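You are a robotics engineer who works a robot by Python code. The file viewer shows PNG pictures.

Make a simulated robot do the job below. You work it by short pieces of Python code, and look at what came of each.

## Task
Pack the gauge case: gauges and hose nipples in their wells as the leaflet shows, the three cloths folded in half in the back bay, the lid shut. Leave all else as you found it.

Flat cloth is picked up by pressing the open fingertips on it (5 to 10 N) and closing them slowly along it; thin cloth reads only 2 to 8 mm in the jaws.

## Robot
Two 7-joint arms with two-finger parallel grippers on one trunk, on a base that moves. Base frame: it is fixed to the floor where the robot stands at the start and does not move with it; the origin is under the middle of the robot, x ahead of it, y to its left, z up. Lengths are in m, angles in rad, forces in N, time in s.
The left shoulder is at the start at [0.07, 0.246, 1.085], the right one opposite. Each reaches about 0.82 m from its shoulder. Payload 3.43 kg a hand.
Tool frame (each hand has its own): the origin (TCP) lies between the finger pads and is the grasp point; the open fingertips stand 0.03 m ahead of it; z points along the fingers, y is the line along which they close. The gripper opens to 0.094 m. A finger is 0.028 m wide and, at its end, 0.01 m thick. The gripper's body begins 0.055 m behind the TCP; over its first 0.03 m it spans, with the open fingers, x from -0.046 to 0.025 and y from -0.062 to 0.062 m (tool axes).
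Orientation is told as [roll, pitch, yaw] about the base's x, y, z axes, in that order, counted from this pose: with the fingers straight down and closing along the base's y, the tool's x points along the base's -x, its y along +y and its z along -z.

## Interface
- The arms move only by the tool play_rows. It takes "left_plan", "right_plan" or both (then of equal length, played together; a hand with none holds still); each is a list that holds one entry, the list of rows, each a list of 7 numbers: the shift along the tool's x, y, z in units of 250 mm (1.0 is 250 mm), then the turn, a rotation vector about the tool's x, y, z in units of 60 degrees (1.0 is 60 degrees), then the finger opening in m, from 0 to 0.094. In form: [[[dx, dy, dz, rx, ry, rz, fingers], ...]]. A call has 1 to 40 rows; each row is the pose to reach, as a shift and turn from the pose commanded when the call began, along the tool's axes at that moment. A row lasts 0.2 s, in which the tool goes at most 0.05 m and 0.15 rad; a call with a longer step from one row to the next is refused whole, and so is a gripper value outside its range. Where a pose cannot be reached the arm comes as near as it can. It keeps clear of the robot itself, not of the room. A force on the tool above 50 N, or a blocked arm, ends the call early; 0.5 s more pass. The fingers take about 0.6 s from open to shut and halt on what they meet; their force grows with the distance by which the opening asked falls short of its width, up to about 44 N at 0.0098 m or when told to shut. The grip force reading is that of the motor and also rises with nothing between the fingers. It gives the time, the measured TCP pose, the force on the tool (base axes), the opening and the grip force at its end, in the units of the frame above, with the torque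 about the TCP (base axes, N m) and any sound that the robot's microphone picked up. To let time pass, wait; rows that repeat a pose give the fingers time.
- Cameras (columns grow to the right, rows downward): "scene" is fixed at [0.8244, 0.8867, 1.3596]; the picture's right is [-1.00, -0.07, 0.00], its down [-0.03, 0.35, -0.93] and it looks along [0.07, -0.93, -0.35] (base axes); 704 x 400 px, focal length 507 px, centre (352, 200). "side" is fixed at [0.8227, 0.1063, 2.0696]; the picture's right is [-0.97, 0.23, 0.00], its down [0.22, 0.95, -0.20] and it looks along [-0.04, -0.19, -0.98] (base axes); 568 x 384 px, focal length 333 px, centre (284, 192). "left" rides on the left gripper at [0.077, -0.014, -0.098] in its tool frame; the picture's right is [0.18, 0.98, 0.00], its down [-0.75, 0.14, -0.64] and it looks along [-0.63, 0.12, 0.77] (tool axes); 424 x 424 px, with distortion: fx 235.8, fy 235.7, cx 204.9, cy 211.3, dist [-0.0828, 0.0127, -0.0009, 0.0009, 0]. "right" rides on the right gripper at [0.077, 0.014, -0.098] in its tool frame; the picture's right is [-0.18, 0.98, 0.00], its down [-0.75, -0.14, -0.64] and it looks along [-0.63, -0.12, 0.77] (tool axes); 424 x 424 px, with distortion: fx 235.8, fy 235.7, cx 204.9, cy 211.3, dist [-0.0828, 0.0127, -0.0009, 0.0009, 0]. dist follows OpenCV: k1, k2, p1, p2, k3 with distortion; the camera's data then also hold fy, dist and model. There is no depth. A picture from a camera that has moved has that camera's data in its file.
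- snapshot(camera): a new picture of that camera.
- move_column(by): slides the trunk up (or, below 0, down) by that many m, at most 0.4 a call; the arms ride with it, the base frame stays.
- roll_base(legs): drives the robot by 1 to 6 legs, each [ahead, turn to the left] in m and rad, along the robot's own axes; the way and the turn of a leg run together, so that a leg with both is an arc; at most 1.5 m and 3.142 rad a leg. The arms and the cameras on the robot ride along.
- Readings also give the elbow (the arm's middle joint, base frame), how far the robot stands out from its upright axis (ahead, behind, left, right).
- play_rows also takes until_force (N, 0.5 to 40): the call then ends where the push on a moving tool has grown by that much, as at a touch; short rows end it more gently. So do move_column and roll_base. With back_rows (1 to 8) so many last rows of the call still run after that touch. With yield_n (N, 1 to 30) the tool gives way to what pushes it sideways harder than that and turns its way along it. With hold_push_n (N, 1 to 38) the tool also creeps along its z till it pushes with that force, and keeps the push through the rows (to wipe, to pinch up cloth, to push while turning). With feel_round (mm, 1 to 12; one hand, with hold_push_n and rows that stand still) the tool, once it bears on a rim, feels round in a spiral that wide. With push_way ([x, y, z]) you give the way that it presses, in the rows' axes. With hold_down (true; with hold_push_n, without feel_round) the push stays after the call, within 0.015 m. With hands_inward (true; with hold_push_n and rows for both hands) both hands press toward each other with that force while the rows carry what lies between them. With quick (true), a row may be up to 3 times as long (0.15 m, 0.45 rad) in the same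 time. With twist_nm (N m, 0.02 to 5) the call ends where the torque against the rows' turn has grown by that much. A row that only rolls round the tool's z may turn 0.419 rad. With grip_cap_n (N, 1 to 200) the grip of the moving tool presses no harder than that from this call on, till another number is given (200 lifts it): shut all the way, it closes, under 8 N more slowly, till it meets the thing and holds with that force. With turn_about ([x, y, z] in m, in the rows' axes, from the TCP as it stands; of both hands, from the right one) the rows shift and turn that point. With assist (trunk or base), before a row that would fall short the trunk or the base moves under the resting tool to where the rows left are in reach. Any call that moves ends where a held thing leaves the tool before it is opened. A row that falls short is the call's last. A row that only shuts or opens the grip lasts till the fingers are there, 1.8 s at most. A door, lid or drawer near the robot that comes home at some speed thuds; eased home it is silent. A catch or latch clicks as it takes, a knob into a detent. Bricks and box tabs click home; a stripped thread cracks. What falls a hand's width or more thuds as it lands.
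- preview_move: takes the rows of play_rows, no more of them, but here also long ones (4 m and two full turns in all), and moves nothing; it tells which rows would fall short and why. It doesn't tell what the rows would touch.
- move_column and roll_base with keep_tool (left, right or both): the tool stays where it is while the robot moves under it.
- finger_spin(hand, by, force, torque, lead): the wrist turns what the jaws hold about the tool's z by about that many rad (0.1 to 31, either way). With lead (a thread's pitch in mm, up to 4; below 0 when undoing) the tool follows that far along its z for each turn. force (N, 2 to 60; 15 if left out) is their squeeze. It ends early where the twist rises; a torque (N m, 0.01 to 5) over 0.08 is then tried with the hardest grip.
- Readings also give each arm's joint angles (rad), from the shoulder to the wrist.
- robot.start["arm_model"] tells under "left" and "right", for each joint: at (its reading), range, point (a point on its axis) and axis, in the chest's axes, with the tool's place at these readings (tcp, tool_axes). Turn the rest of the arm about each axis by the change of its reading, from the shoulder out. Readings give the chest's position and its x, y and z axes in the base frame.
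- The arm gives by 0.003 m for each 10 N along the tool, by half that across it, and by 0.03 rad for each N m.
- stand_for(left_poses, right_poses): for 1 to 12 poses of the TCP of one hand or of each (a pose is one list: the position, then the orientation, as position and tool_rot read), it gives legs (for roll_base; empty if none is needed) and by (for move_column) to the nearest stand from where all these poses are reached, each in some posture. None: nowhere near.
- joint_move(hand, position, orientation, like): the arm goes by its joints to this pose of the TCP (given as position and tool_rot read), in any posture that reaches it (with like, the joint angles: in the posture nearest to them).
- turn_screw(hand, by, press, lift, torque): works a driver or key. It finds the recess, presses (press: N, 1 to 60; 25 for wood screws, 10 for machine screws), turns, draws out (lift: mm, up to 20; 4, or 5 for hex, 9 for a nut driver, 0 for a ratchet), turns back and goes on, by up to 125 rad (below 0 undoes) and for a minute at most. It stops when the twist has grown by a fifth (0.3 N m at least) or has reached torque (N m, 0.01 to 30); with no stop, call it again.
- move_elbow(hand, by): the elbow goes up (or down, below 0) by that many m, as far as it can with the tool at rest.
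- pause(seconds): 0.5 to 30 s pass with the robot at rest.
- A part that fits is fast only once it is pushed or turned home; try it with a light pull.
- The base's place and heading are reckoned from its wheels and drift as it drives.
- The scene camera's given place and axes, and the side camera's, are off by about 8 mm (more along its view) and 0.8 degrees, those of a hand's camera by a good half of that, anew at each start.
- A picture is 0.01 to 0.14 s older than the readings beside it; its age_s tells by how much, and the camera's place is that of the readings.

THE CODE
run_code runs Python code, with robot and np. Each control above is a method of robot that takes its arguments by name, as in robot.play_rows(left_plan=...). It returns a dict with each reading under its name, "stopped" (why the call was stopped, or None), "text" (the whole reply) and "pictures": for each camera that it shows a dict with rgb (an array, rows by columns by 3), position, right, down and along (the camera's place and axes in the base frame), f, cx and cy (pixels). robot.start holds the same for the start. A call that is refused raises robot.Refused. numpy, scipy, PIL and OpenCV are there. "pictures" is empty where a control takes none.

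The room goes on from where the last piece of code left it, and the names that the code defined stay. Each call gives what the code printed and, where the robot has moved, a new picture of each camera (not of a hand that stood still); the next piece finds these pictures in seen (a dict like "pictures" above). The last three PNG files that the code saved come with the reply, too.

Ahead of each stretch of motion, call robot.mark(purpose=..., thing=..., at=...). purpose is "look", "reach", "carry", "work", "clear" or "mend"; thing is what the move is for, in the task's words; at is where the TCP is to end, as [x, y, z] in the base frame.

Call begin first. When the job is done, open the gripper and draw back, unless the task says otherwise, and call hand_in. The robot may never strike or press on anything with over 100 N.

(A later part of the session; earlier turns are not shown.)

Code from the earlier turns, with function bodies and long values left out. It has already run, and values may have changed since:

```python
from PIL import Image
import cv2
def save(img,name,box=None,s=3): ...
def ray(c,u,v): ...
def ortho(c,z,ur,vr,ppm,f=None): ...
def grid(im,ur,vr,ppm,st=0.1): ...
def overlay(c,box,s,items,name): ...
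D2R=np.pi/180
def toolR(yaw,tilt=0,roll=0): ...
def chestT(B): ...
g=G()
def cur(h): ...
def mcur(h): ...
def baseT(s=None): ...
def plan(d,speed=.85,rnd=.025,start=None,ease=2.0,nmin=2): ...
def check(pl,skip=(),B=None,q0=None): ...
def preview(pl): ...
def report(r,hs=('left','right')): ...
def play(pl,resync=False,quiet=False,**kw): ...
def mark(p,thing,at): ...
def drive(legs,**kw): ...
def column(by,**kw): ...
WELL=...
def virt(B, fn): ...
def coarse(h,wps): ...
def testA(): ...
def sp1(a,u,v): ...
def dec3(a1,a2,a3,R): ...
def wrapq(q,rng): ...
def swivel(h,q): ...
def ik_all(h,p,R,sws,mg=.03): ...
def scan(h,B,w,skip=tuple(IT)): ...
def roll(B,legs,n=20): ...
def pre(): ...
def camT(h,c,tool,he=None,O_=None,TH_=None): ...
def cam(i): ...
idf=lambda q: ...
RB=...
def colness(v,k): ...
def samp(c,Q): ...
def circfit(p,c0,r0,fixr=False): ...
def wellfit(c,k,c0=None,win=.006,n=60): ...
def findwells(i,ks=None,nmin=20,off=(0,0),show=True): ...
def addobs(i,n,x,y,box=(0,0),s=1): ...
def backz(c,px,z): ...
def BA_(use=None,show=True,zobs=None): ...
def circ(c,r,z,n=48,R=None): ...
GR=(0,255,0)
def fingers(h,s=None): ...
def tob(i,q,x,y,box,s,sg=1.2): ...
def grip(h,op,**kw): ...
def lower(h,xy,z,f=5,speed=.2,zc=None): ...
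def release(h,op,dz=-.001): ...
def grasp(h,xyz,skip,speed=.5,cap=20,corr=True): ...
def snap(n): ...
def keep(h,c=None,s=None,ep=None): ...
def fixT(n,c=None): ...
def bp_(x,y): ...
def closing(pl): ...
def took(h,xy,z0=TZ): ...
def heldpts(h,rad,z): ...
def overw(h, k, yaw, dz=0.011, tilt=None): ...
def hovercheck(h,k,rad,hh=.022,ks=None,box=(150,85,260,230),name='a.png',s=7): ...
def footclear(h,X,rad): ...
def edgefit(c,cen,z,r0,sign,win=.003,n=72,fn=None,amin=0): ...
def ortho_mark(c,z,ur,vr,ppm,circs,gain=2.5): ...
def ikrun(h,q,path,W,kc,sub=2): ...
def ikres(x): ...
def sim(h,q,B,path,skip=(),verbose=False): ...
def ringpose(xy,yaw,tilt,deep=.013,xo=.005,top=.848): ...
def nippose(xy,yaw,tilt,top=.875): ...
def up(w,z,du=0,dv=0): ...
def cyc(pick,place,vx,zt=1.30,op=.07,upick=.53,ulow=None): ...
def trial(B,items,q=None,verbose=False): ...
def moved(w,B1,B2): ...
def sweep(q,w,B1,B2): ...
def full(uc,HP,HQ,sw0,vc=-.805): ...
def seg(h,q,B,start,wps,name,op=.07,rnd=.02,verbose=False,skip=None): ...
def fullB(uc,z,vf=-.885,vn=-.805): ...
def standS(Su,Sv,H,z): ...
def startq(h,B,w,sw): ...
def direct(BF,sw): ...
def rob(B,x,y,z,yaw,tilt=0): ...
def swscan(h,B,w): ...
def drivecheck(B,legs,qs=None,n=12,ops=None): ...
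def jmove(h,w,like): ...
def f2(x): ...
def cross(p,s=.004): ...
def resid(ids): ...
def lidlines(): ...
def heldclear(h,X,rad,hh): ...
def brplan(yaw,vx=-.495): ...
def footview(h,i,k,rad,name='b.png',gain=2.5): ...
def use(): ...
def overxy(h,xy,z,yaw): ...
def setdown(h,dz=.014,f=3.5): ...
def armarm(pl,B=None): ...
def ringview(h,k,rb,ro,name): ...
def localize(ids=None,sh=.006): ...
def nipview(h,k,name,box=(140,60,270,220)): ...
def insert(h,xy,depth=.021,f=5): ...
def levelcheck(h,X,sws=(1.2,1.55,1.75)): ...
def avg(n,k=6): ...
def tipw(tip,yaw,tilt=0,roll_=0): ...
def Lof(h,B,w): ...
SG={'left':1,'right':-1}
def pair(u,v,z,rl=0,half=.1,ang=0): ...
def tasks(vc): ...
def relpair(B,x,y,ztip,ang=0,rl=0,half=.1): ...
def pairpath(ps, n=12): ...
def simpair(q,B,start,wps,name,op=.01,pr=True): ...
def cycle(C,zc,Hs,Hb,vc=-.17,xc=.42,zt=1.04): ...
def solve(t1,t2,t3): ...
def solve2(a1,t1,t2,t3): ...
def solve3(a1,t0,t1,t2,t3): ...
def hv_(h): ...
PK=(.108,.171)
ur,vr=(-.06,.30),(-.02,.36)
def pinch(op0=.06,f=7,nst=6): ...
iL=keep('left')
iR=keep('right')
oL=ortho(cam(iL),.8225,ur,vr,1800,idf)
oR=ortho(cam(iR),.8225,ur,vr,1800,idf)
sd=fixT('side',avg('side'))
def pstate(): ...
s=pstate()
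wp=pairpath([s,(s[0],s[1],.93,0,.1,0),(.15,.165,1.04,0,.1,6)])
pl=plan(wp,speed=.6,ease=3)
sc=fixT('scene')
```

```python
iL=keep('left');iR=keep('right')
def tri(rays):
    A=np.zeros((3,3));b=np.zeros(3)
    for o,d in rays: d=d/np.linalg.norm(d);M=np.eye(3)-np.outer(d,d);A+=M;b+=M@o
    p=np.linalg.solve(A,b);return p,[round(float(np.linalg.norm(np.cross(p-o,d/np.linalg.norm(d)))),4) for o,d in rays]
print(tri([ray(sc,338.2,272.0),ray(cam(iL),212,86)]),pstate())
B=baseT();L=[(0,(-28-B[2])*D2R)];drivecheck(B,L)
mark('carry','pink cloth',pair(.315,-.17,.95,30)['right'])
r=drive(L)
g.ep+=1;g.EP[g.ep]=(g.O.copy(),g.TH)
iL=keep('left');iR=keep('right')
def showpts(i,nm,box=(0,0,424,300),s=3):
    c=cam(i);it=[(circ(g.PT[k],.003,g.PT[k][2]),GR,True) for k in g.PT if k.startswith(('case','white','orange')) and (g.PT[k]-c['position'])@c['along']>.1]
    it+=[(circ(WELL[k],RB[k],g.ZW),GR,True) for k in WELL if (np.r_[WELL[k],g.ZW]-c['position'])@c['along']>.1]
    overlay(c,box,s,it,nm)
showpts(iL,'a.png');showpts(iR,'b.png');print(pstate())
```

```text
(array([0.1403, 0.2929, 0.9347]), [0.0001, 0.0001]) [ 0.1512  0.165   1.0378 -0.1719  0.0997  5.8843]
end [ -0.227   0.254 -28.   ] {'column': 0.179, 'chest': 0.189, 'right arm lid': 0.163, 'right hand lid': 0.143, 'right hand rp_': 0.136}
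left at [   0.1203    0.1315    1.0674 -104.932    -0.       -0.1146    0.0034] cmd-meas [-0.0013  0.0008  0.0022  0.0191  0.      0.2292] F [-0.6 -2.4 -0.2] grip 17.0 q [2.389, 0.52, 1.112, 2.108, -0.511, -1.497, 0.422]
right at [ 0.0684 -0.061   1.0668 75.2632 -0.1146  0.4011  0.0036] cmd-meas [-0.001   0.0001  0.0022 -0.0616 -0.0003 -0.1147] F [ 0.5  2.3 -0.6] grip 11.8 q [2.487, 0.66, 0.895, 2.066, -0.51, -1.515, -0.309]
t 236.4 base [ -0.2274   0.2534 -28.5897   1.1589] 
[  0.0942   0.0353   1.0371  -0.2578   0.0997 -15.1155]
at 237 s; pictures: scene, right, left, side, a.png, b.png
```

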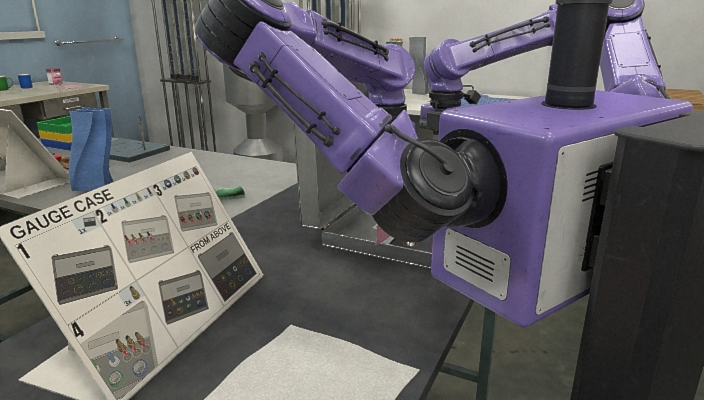

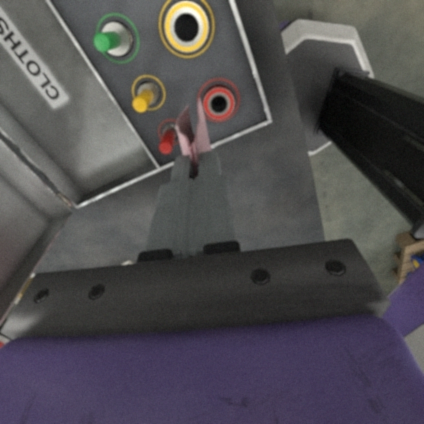

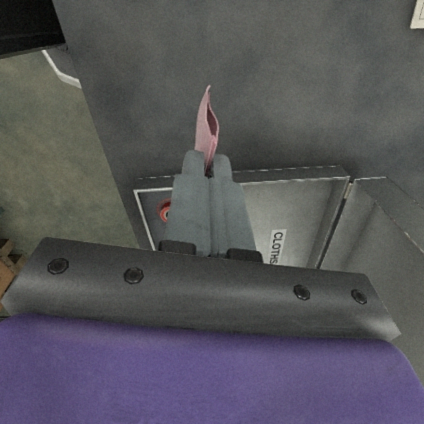

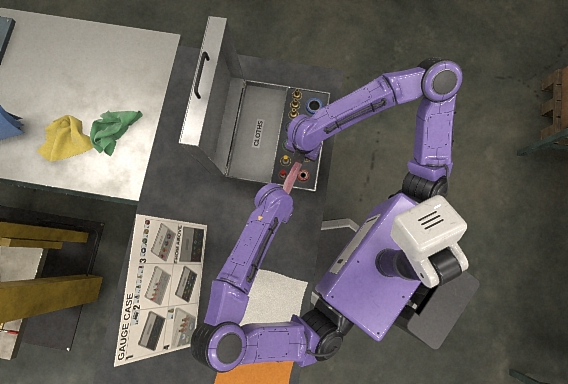

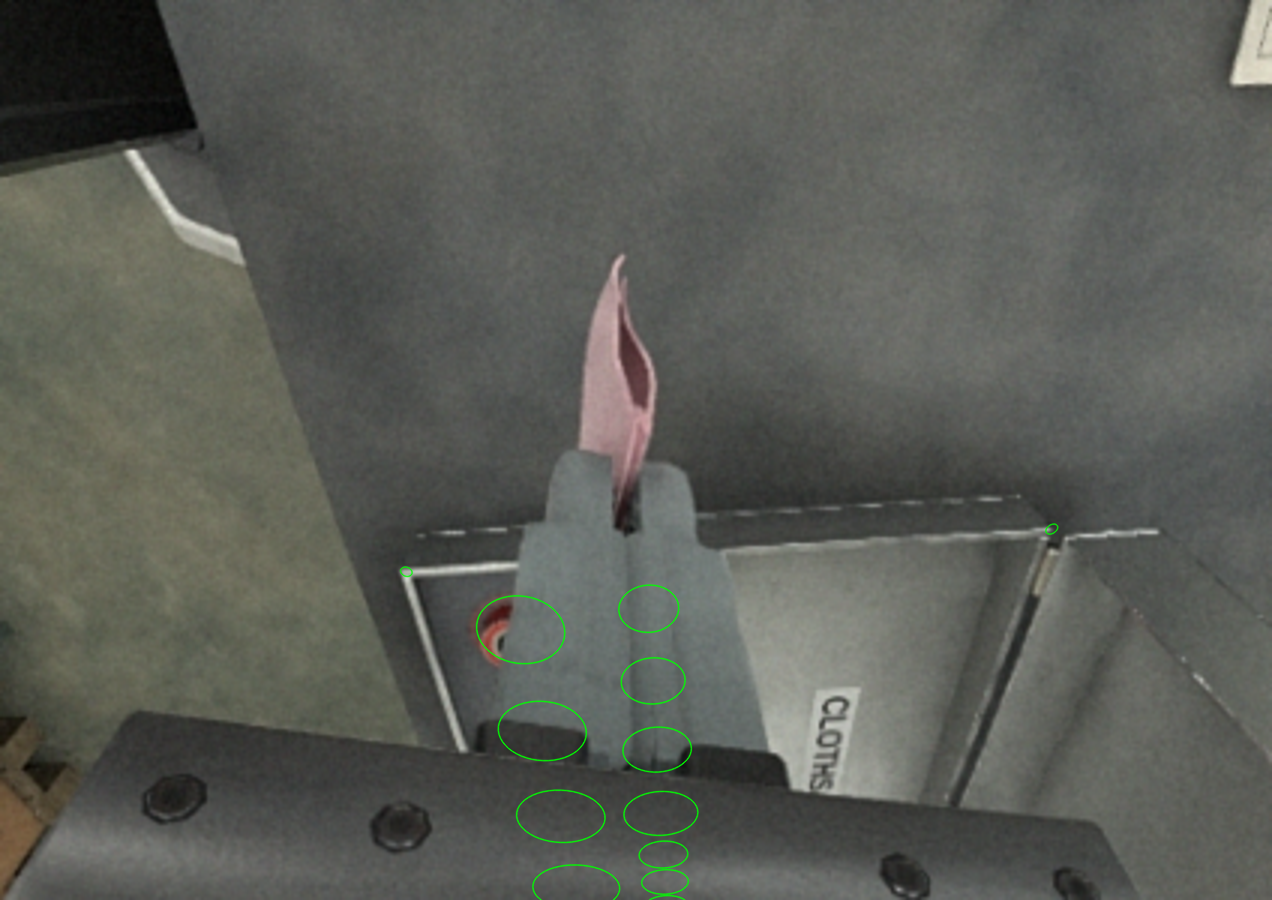

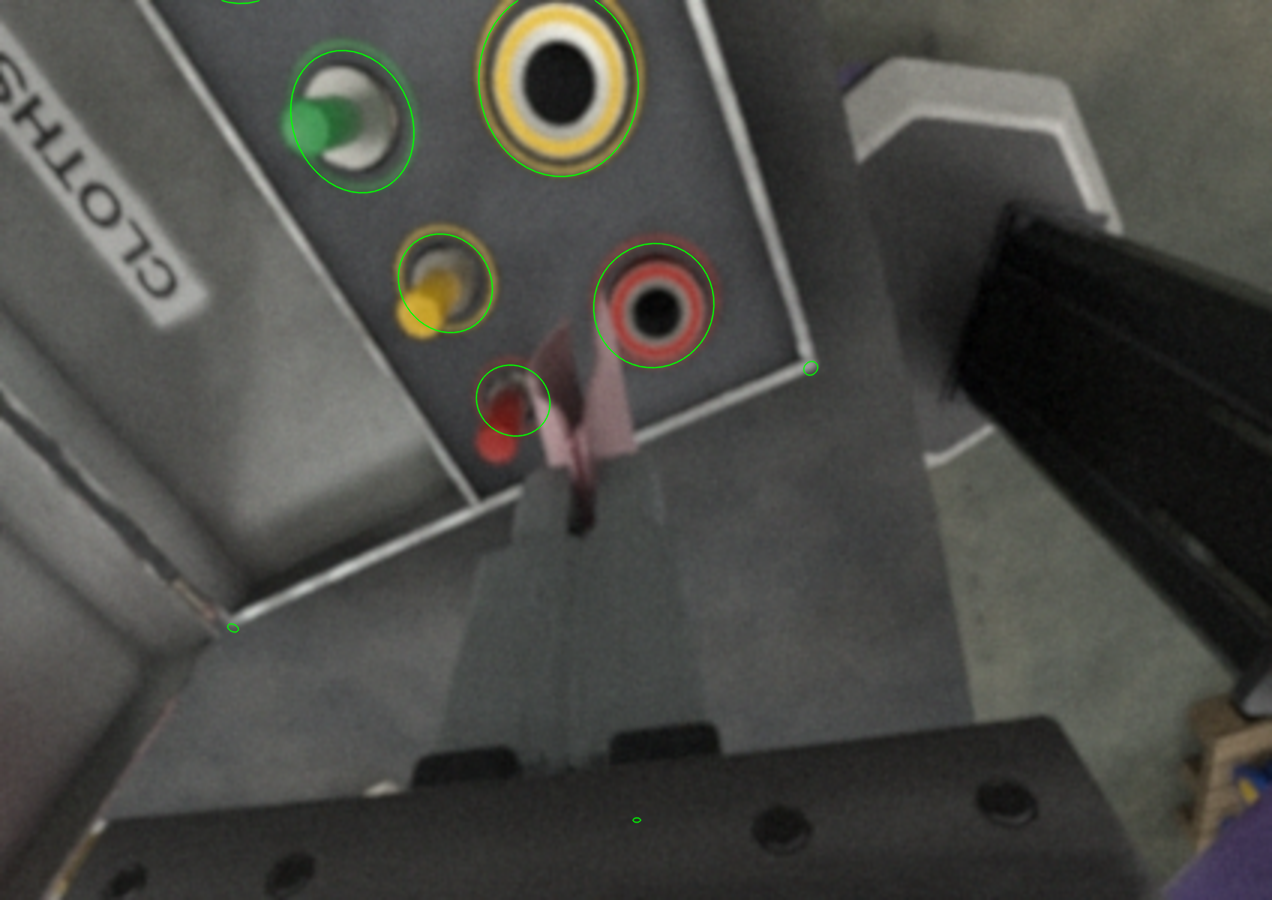

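```python
VC=-.18;HF=.0992
s=pstate();s[3]=0
wp=pairpath([s,(.235,-.135,1.03,16,HF,-3),(.30,VC,.985,27,HF,0),(.310,VC,.94,29,HF,0)])
pl=plan(wp,speed=.6,ease=3);check(pl);print(armarm(pl),preview(pl)[:100])
for h in SG: print(h,levelcheck(h,pl[h],(.6,1.,1.4)))
r=play(pl)
iL=keep('left');iR=keep('right');print(pstate())
def baylines(z=.824): return [(np.array([[u,-.39,z],[u,0,z]])[0]+np.linspace(0,1,30)[:,None]*[0,.39,0],GR,False) for u in(.172,.2,.25,.3,.333)]
def both(items,name,box=(60,0,360,270),s=2.4):
    ims=[]
    for i in(iL,iR):
        c=cam(i);it=[(p[(p-c['position'])@c['along']>.06],col,cl) for p,col,cl in items];overlay(c,box,s,[x for x in it if len(x[0])>1],'t.png');ims.append(np.array(Image.open('t.png')))
    import os;os.remove('t.png');Image.fromarray(np.hstack(ims)).save(name)
both(baylines(),'a.png')
```

```text
left 16 rows; ik err ('lim', (0.2, 2), 'L', 0.364, 0.576, 'sw', 0.81) arm ('lid', 0.093) hand ('lid', 0.024) q [ 1.9  -0.21  0.93  1.01 -1.01 -1.43  0.51]
  right 16 rows; ik err ('lim', (0.45, 4), 'L', 0.374, 0.564, 'sw', 0.95) arm ('lid', 0.093) hand ('lid', 0.024) q [ 1.9   0.5   0.85  1.1  -0.74 -0.86 -1.48]
0.096 every row is in reach
left 0.093
right 0.092
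left at [  0.2966  -0.0812   0.9634 -90.2643   0.1146  28.5906   0.0034] cmd-meas [-0.0011  0.0004  0.0028  0.2643 -0.1146  0.4094] F [-1.6  0.2  0.3] grip 16.2 q [1.936, -0.239, 0.85, 0.998, -0.93, -1.368, 0.463]
right at [  0.2963  -0.2786   0.9628  90.2747   0.1719 -28.8771   0.0036] cmd-meas [-0.0008 -0.0006  0.0034 -0.2747 -0.1719 -0.1229] F [-0.2  2.2 -0.9] grip 11.9 q [1.773, 0.56, 1.094, 1.087, -0.941, -0.97, -1.389]
t 241.4 base [ -0.2271   0.2537 -28.5817   1.1589] {"left joints allow a turn about the tool's z of": [3.491, -1.571], "right joints allow a turn about the tool's z of": [5.236, -1.745]}
[ 0.3108 -0.1799  0.9368 28.7338  0.0986 -0.0488]
at 242 s; pictures: scene, right, left, side, a.png
```

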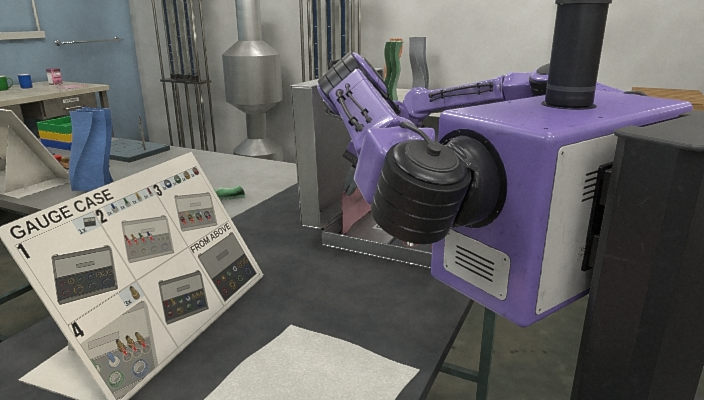

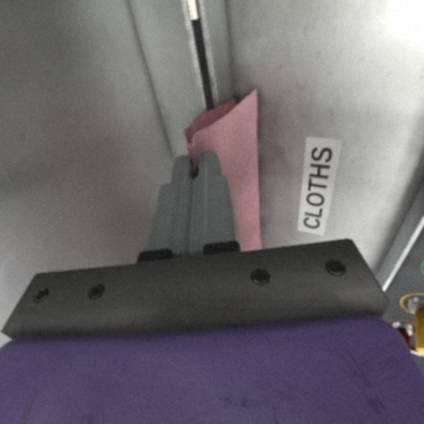

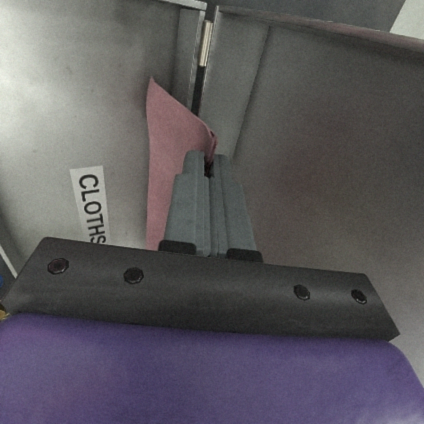

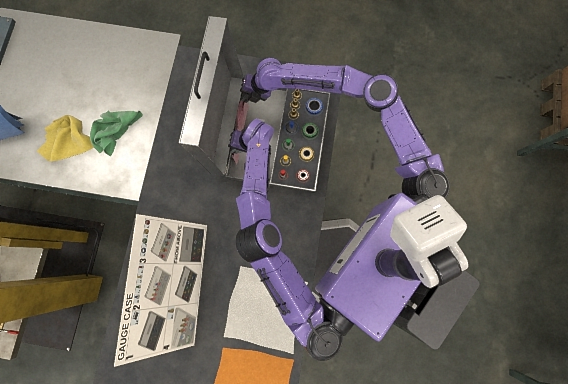

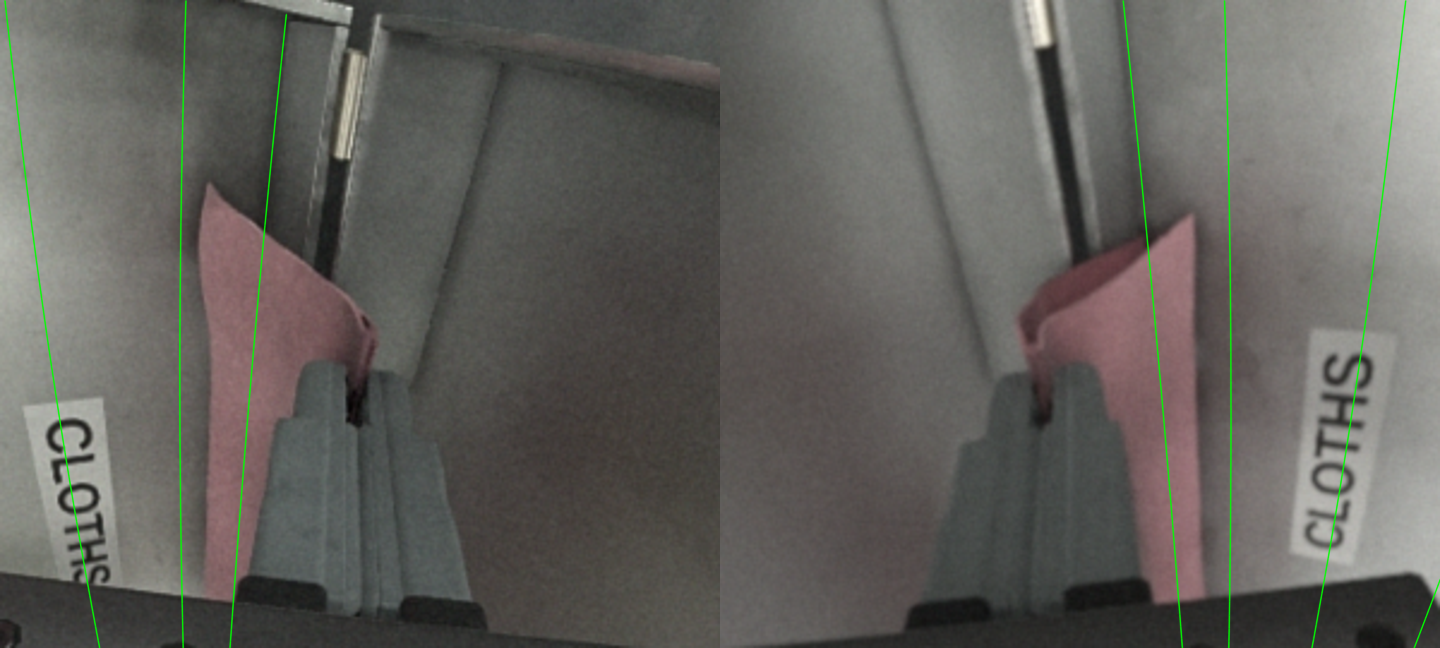

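```python
def cstate():
    tl={h:cur(h)[:3]+.03*toolR(*cur(h)[3:6])[:,2] for h in SG};c=(tl['left']+tl['right'])/2;d=tl['left']-tl['right']
    return np.array([*c,(cur('left')[5]-cur('right')[5])/2,np.linalg.norm(d[:2])/2,np.degrees(np.arctan2(-d[0],d[1]))])
wp=pairpath([cstate(),(.318,VC,.930,29,HF,0),(.305,VC,.915,28,HF,0),(.268,VC,.885,22,HF,0),(.222,VC,.846,12,HF,0)])
pl=plan(wp,speed=.3,rnd=.006,ease=2);check(pl);print(preview(pl)[:100])
mark('carry','pink cloth',wp['right'][-1])
r=play(pl)
iL=keep('left');iR=keep('right');print(pstate())
both(baylines(),'a.png')
```

```text
left 11 rows; ik err ('lim', (0.16, 2), 'L', 0.572, 0.579, 'sw', 0.91) arm ('lid', 0.087) hand ('lid', 0.02) q [ 1.75 -0.22  0.95  1.03 -0.89 -1.34  0.48]
  right 11 rows; ik err ('lim', (0.93, 2), 'L', 0.549, 0.569, 'sw', 0.94) arm ('lid', 0.087) hand ('lid', 0.02) q [ 1.82  0.56  0.82  1.2  -0.82 -1.04 -1.35]
every row is in reach
left at [  0.217   -0.0813   0.8729 -89.8632  -0.      11.631    0.0034] cmd-meas [-0.0012  0.0005  0.0024 -0.1368  0.      0.369 ] F [-0.5 -0.3 -0.1] grip 16.8 q [1.773, -0.248, 0.895, 1.019, -0.829, -1.304, 0.447]
right at [  0.2165  -0.2783   0.8724  90.1601   0.1146 -12.0894   0.0036] cmd-meas [-0.0008 -0.0009  0.0029 -0.1601 -0.1146  0.0894] F [-0.1  0.9 -0.2] grip 11.5 q [1.752, 0.6, 0.937, 1.199, -0.906, -1.094, -1.309]
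t 244.4 base [ -0.2272   0.2538 -28.5817   1.1584] {"left joints allow a turn about the tool's z of": [3.491, -1.745], "right joints allow a turn about the tool's z of": [5.236, -1.745]}
[ 0.2229 -0.1798  0.8433 11.8602  0.0985 -0.0672]
at 244 s; pictures: scene, right, left, side, a.png
```

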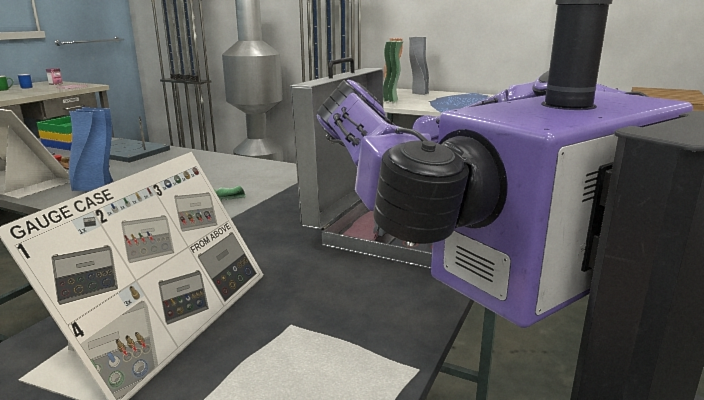

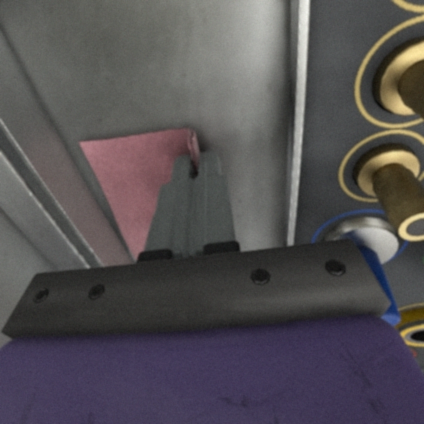

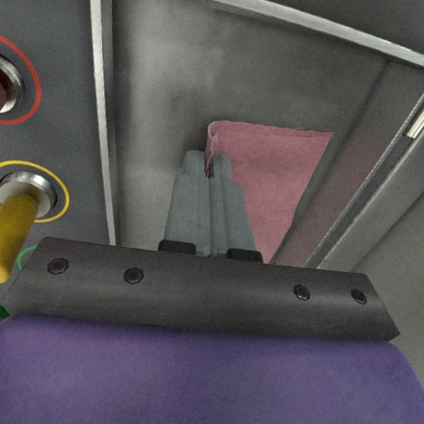

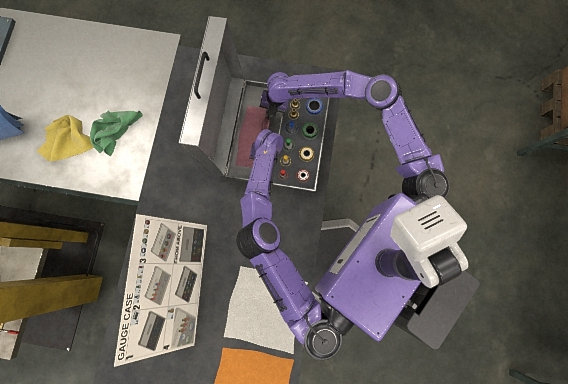

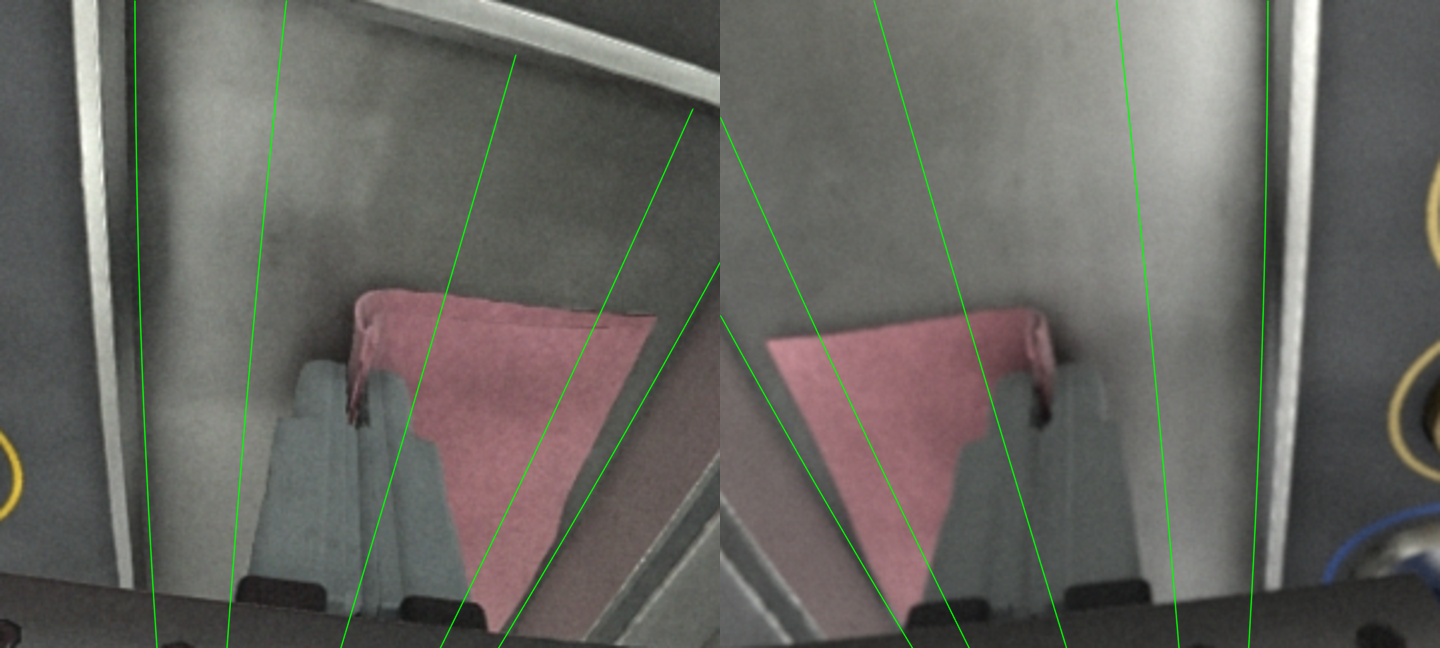

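```python
mark('clear','pink cloth',pair(.205,VC,.92,8)['right'])
def opening(ops):
    pl={}
    for h in SG:
        X=np.tile(cur(h),(len(ops),1));X[:,6]=ops;pl[h]=X
    return pl
r=play(opening([.02,.042]))
iL=keep('left');iR=keep('right')
both(baylines(),'a.png')
```

```text
left at [  0.2166  -0.0807   0.8724 -89.8632  -0.      11.631    0.0424] cmd-meas [-0.0009 -0.0001  0.0029 -0.1368  0.      0.369 ] F [-0.5  0.3 -0.1] grip 0.0 q [1.773, -0.246, 0.895, 1.025, -0.829, -1.302, 0.449]
right at [  0.2166  -0.2789   0.873   90.1601   0.1146 -11.9748   0.0416] cmd-meas [-0.0008 -0.0003  0.0023 -0.1601 -0.1146 -0.0252] F [ 0.2  0.3 -0.5] grip 0.2 q [1.752, 0.6, 0.937, 1.196, -0.904, -1.098, -1.311]
t 245.3 base [ -0.2272   0.2537 -28.5817   1.1584] {'left_mean force': [-0.35, 0.47, -0.12], 'right_mean force': [0.46, 0.35, -0.42], "left joints allow a turn about the tool's z of": [3.491, -1.745], "right joints allow a turn about the tool's z of": [5.236, -1.745]}
at 245 s; pictures: scene, right, left, side, a.png
```

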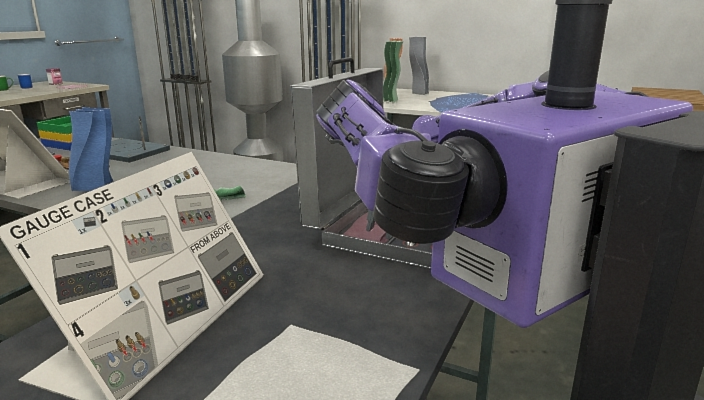

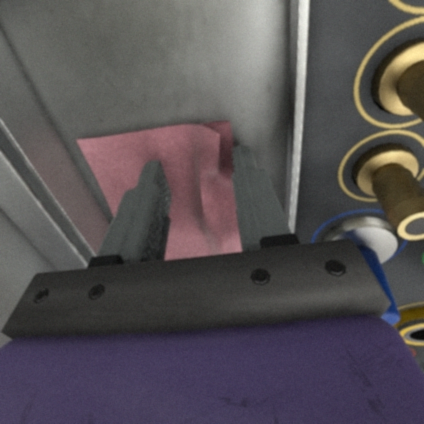

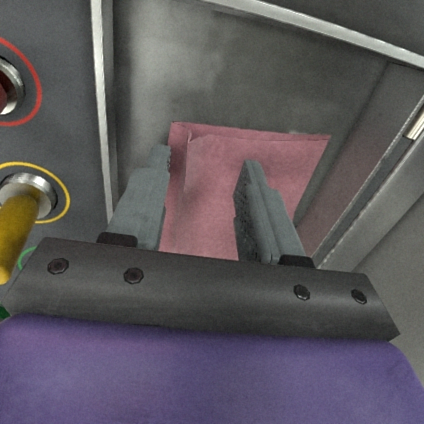

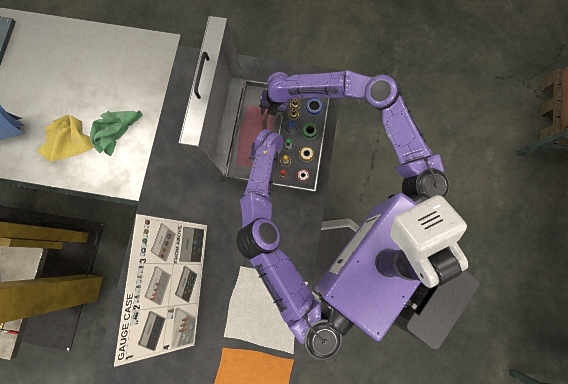

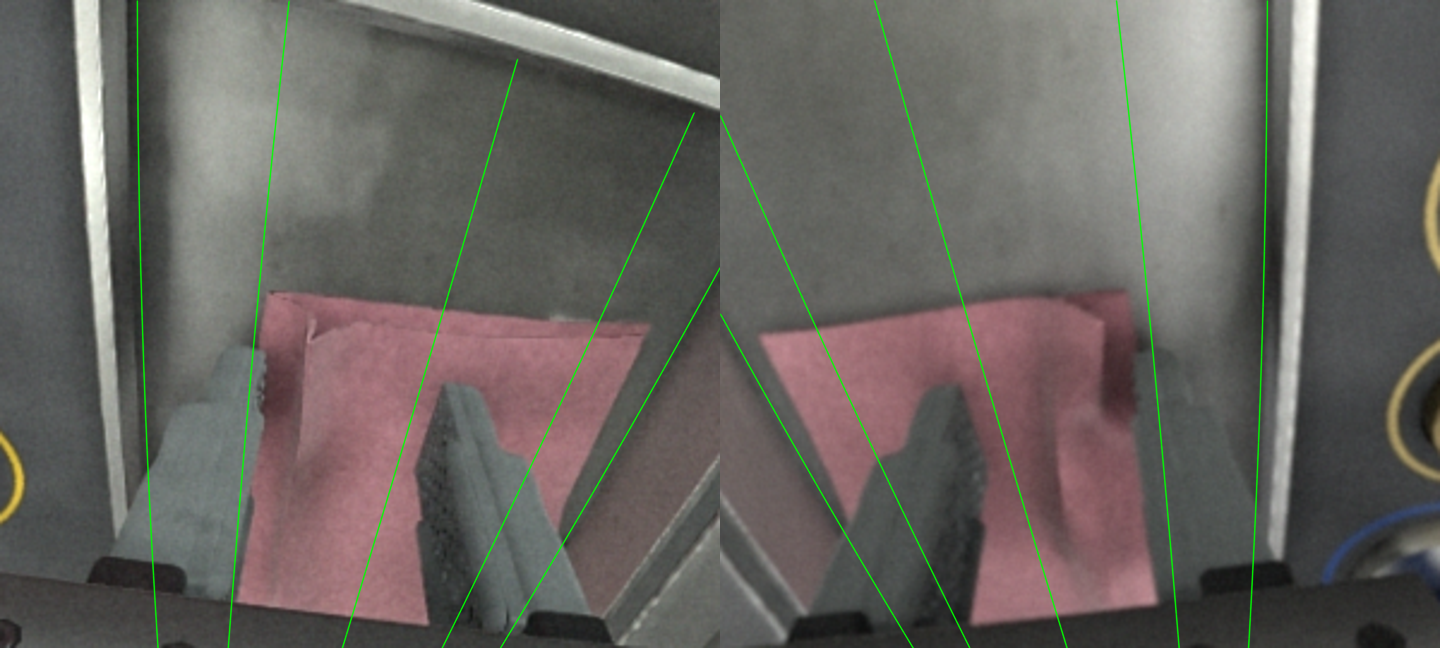

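```python
def restpair(B,x=.40,y=0,z=.98,ang=0):
    c,Rb=chestT(B);p=c+Rb@[x,y,0];return (p[0],p[1],z,0,.1,B[2]+ang)
B=baseT();s=cstate()
wp=pairpath([s,(.212,VC,.90,10,.1,0),(.205,VC+.01,.955,6,.1,0),restpair(B,.40,0,.99)])
for h in SG: wp[h][-1]=wp[h][-1]+[.06]
pl=plan(wp,speed=.75,rnd=.015);check(pl);print(preview(pl)[:100])
r=play(pl)
sd=fixT('side',avg('side'));ur,vr=(0,.40),(-.42,.04)
Image.fromarray(grid(ortho(sd,.826,ur,vr,2000,idf),ur,vr,2000,.05)).save('a.png')
B=baseT();L=[(0,(22-B[2])*D2R)];drivecheck(B,L)
```

```text
left 13 rows; ik err ('lim', (0.17, 2), 'L', 0.365, 0.571, 'sw', 1.16) arm ('lid', 0.122) hand ('yp_', 0.029) q [ 2.14  0.67  1.15  2.1  -0.73 -1.59  0.18]
  right 13 rows; ik err ('lim', (0.42, 4), 'L', 0.365, 0.547, 'sw', 0.8) arm ('lid', 0.124) hand ('na_', 0.035) q [ 2.47  0.49  0.83  2.1  -0.59 -1.27 -0.08]
every row is in reach
left at [   0.1729    0.1495    1.0179 -118.5684    0.1719   -0.2865    0.0606] cmd-meas [-0.001   0.0006  0.0021 -0.0133 -0.1719  0.2865] F [ 0.1 -0.2 -0.6] grip 0.1 q [2.224, 0.641, 1.065, 2.093, -0.709, -1.499, 0.117]
right at [ 0.0773 -0.0253  1.0179 61.6268 -0.1719  0.      0.06  ] cmd-meas [-0.0011 -0.0002  0.0021 -0.2085  0.1719 -0.    ] F [ 0.1 -0.6 -0.2] grip 0.0 q [2.417, 0.524, 0.873, 2.093, -0.621, -1.314, -0.038]
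t 248.5 base [ -0.2272   0.2537 -28.5817   1.1582] {"left joints allow a turn about the tool's z of": [4.014, -4.189], "right joints allow a turn about the tool's z of": [4.189, -4.014]}
end [-0.227  0.254 22.   ] {'column': 0.177, 'chest': 0.188, 'left arm lid': 0.184, 'left hand lid': 0.173, 'right arm lid': 0.173, 'right hand rp_': 0.086, 'right hand lid': 0.165}
at 249 s; pictures: scene, right, left, side, a.png
```

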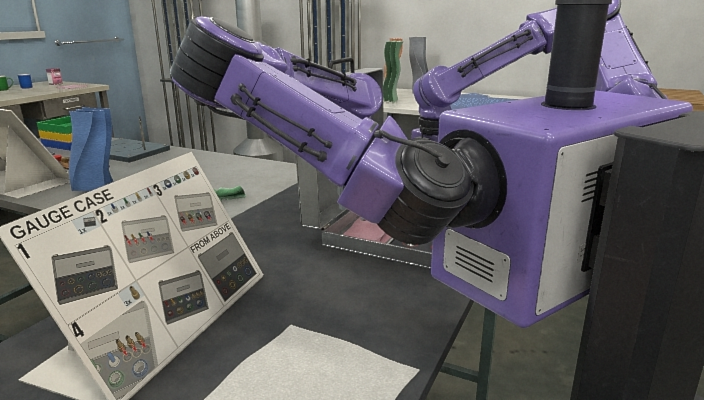

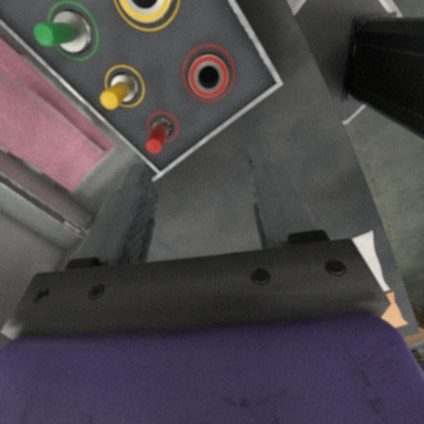

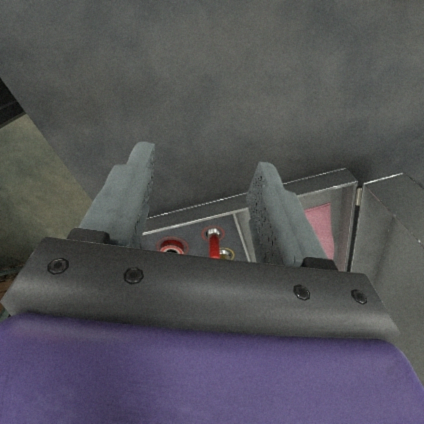

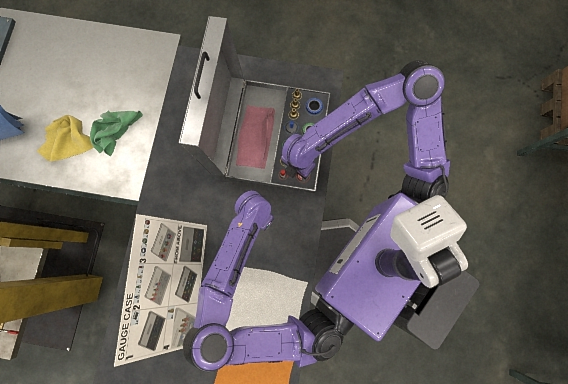

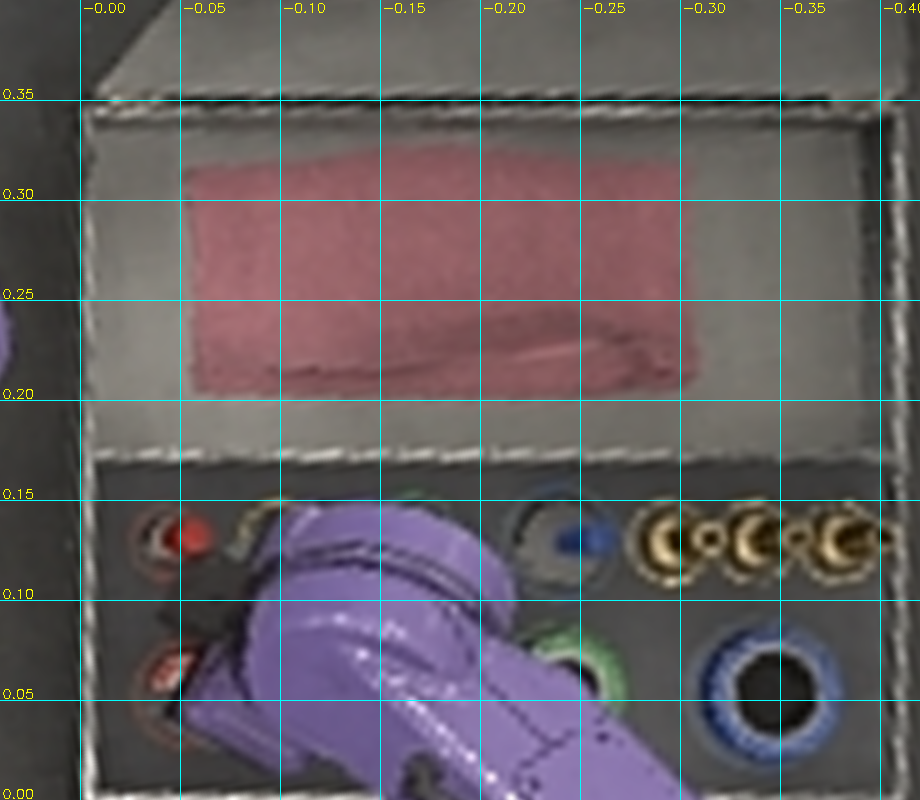

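```python
g.PT.update({'white near-right':np.array([-.027,.334,.8215]),'white far-left':np.array([.239,.569,.8215]),'white near-left':np.array([-.014,.584,.8215]),'orange far-right':np.array([.234,.603,.8215]),'orange near-right':np.array([-.018,.602,.8215])})
mark('reach','white cloth',pair(.107,.45,.827,0,.1,-3)['right'])
r=drive(L)
g.ep+=1;g.EP[g.ep]=(g.O.copy(),g.TH)
iL=keep('left');iR=keep('right')
ur,vr=(-.07,.32),(.28,.90)
def orth2(z,ur,vr,ppm,name,stack=np.vstack):
    ims=[]
    for i in(iL,iR):
        im=grid(ortho(cam(i),z,ur,vr,ppm,idf),ur,vr,ppm,.05)
        for k,p in g.PT.items():
            if k.startswith(('white','orange')): cv2.circle(im,(int((vr[1]-p[1])*ppm),int((ur[1]-p[0])*ppm)),4,(255,0,0),1)
        ims.append(im)
    Image.fromarray(stack(ims)).save(name)
orth2(.8215,ur,vr,1500,'a.png')
```

```text
left at [  0.1076   0.4968   1.0173 -67.8617   0.1719  -0.2865   0.0606] cmd-meas [-0.0011 -0.0004  0.0021 -0.0133 -0.1719  0.2865] F [-0.3  0.4 -0.3] grip 0.0 q [2.224, 0.641, 1.063, 2.093, -0.71, -1.497, 0.115]
right at [  0.1822   0.3119   1.0174 112.3336  -0.1719   0.1146   0.06  ] cmd-meas [-0.0005 -0.0009  0.0021 -0.2088  0.1715 -0.    ] F [-0.3 -0.1  0. ] grip 0.0 q [2.416, 0.524, 0.873, 2.093, -0.623, -1.312, -0.04]
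t 251.3 base [-0.2268  0.2534 22.0345  1.1583]
at 251 s; pictures: scene, right, left, side, a.png
```

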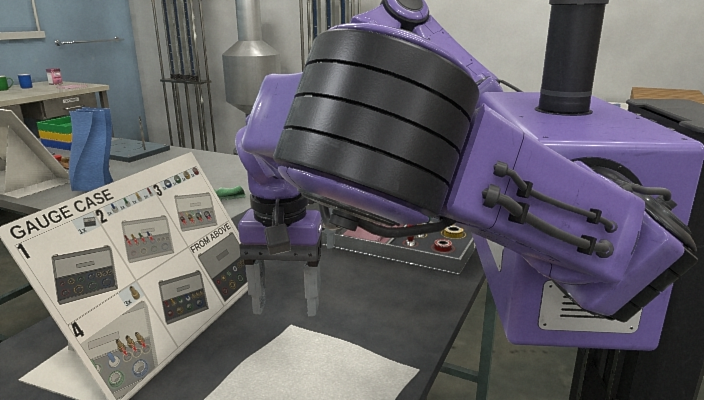

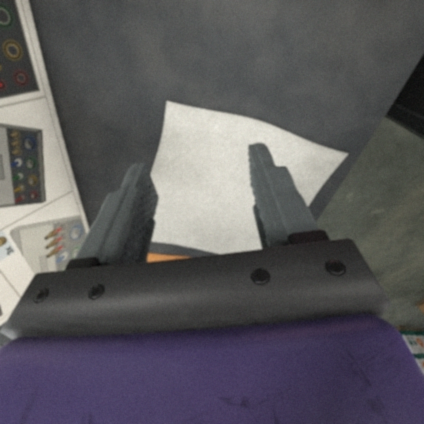

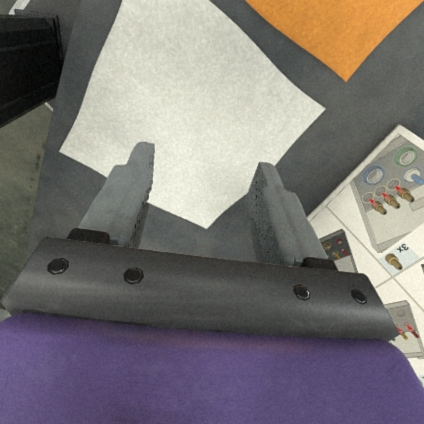

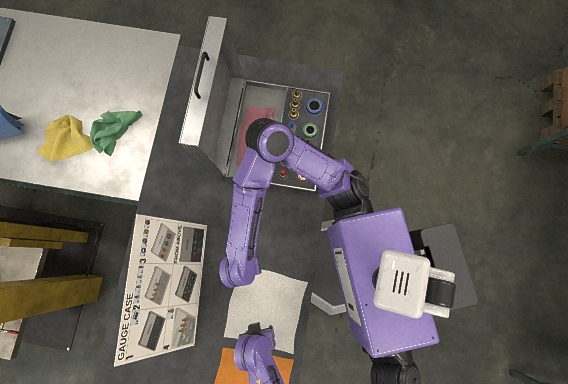

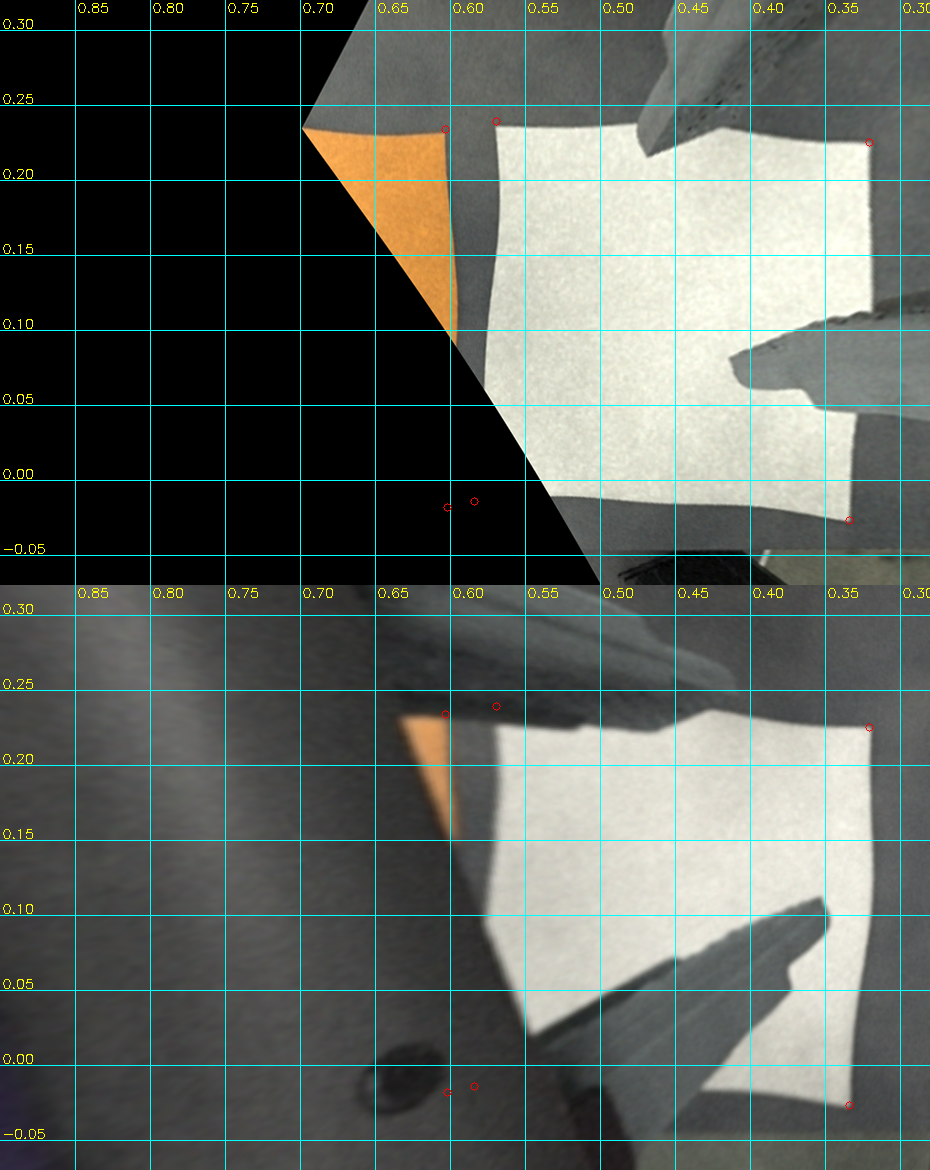

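```python
PK=(.107,.447);AN=-2.6
hv=pair(*PK,.87,0,.1,AN);pk=pair(*PK,.8275,0,.1,AN)
pl=plan({h:[hv[h]+[.06],pk[h]+[.06]] for h in SG},ease=2.5)
check(pl);print(armarm(pl),preview(pl)[:150])
r=play(pl)
print(pstate())
iL=keep('left');iR=keep('right');orth2(.8215,(-.06,.28),(.28,.64),1900,'a.png',np.hstack)
```

```text
left 7 rows; ik err ('lim', (0.41, 4), 'L', 0.363, 0.385, 'sw', 1.1) arm ('table', 0.155) hand ('table', 0.093) q [ 1.9   0.67  0.87  2.02 -1.2  -1.21 -0.42]
  right 7 rows; ik err ('lim', (0.35, 4), 'L', 0.347, 0.363, 'sw', 0.48) arm ('table', 0.155) hand ('table', 0.093) q [ 2.29 -0.05  0.66  2.12 -0.91 -0.61  0.52]
0.095 every row is in reach
left at [  0.1119   0.5469   0.8549 -92.6134   0.2865  -0.5157   0.0606] cmd-meas [-0.0004 -0.      0.0026  0.0134 -0.2865  0.5157] F [-0.1  0.   0.2] grip 0.0 q [1.815, 0.71, 0.967, 2.007, -1.213, -1.29, -0.401]
right at [ 0.1028  0.3472  0.8555 87.5818 -0.      0.      0.06  ] cmd-meas [-0.0003 -0.0001  0.002  -0.1818  0.      0.    ] F [ 0.2 -0.5  0.6] grip 0.0 q [2.21, 0.04, 0.705, 2.115, -1.03, -0.71, 0.627]
t 253.2 base [-0.2274  0.254  21.9945  1.1583] {"left joints allow a turn about the tool's z of": [2.618, -4.712], "right joints allow a turn about the tool's z of": [1.571, -3.84]}
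[ 0.1072  0.447   0.8252 -0.2578  0.0999 -2.5335]
at 253 s; pictures: scene, right, left, side, a.png
```

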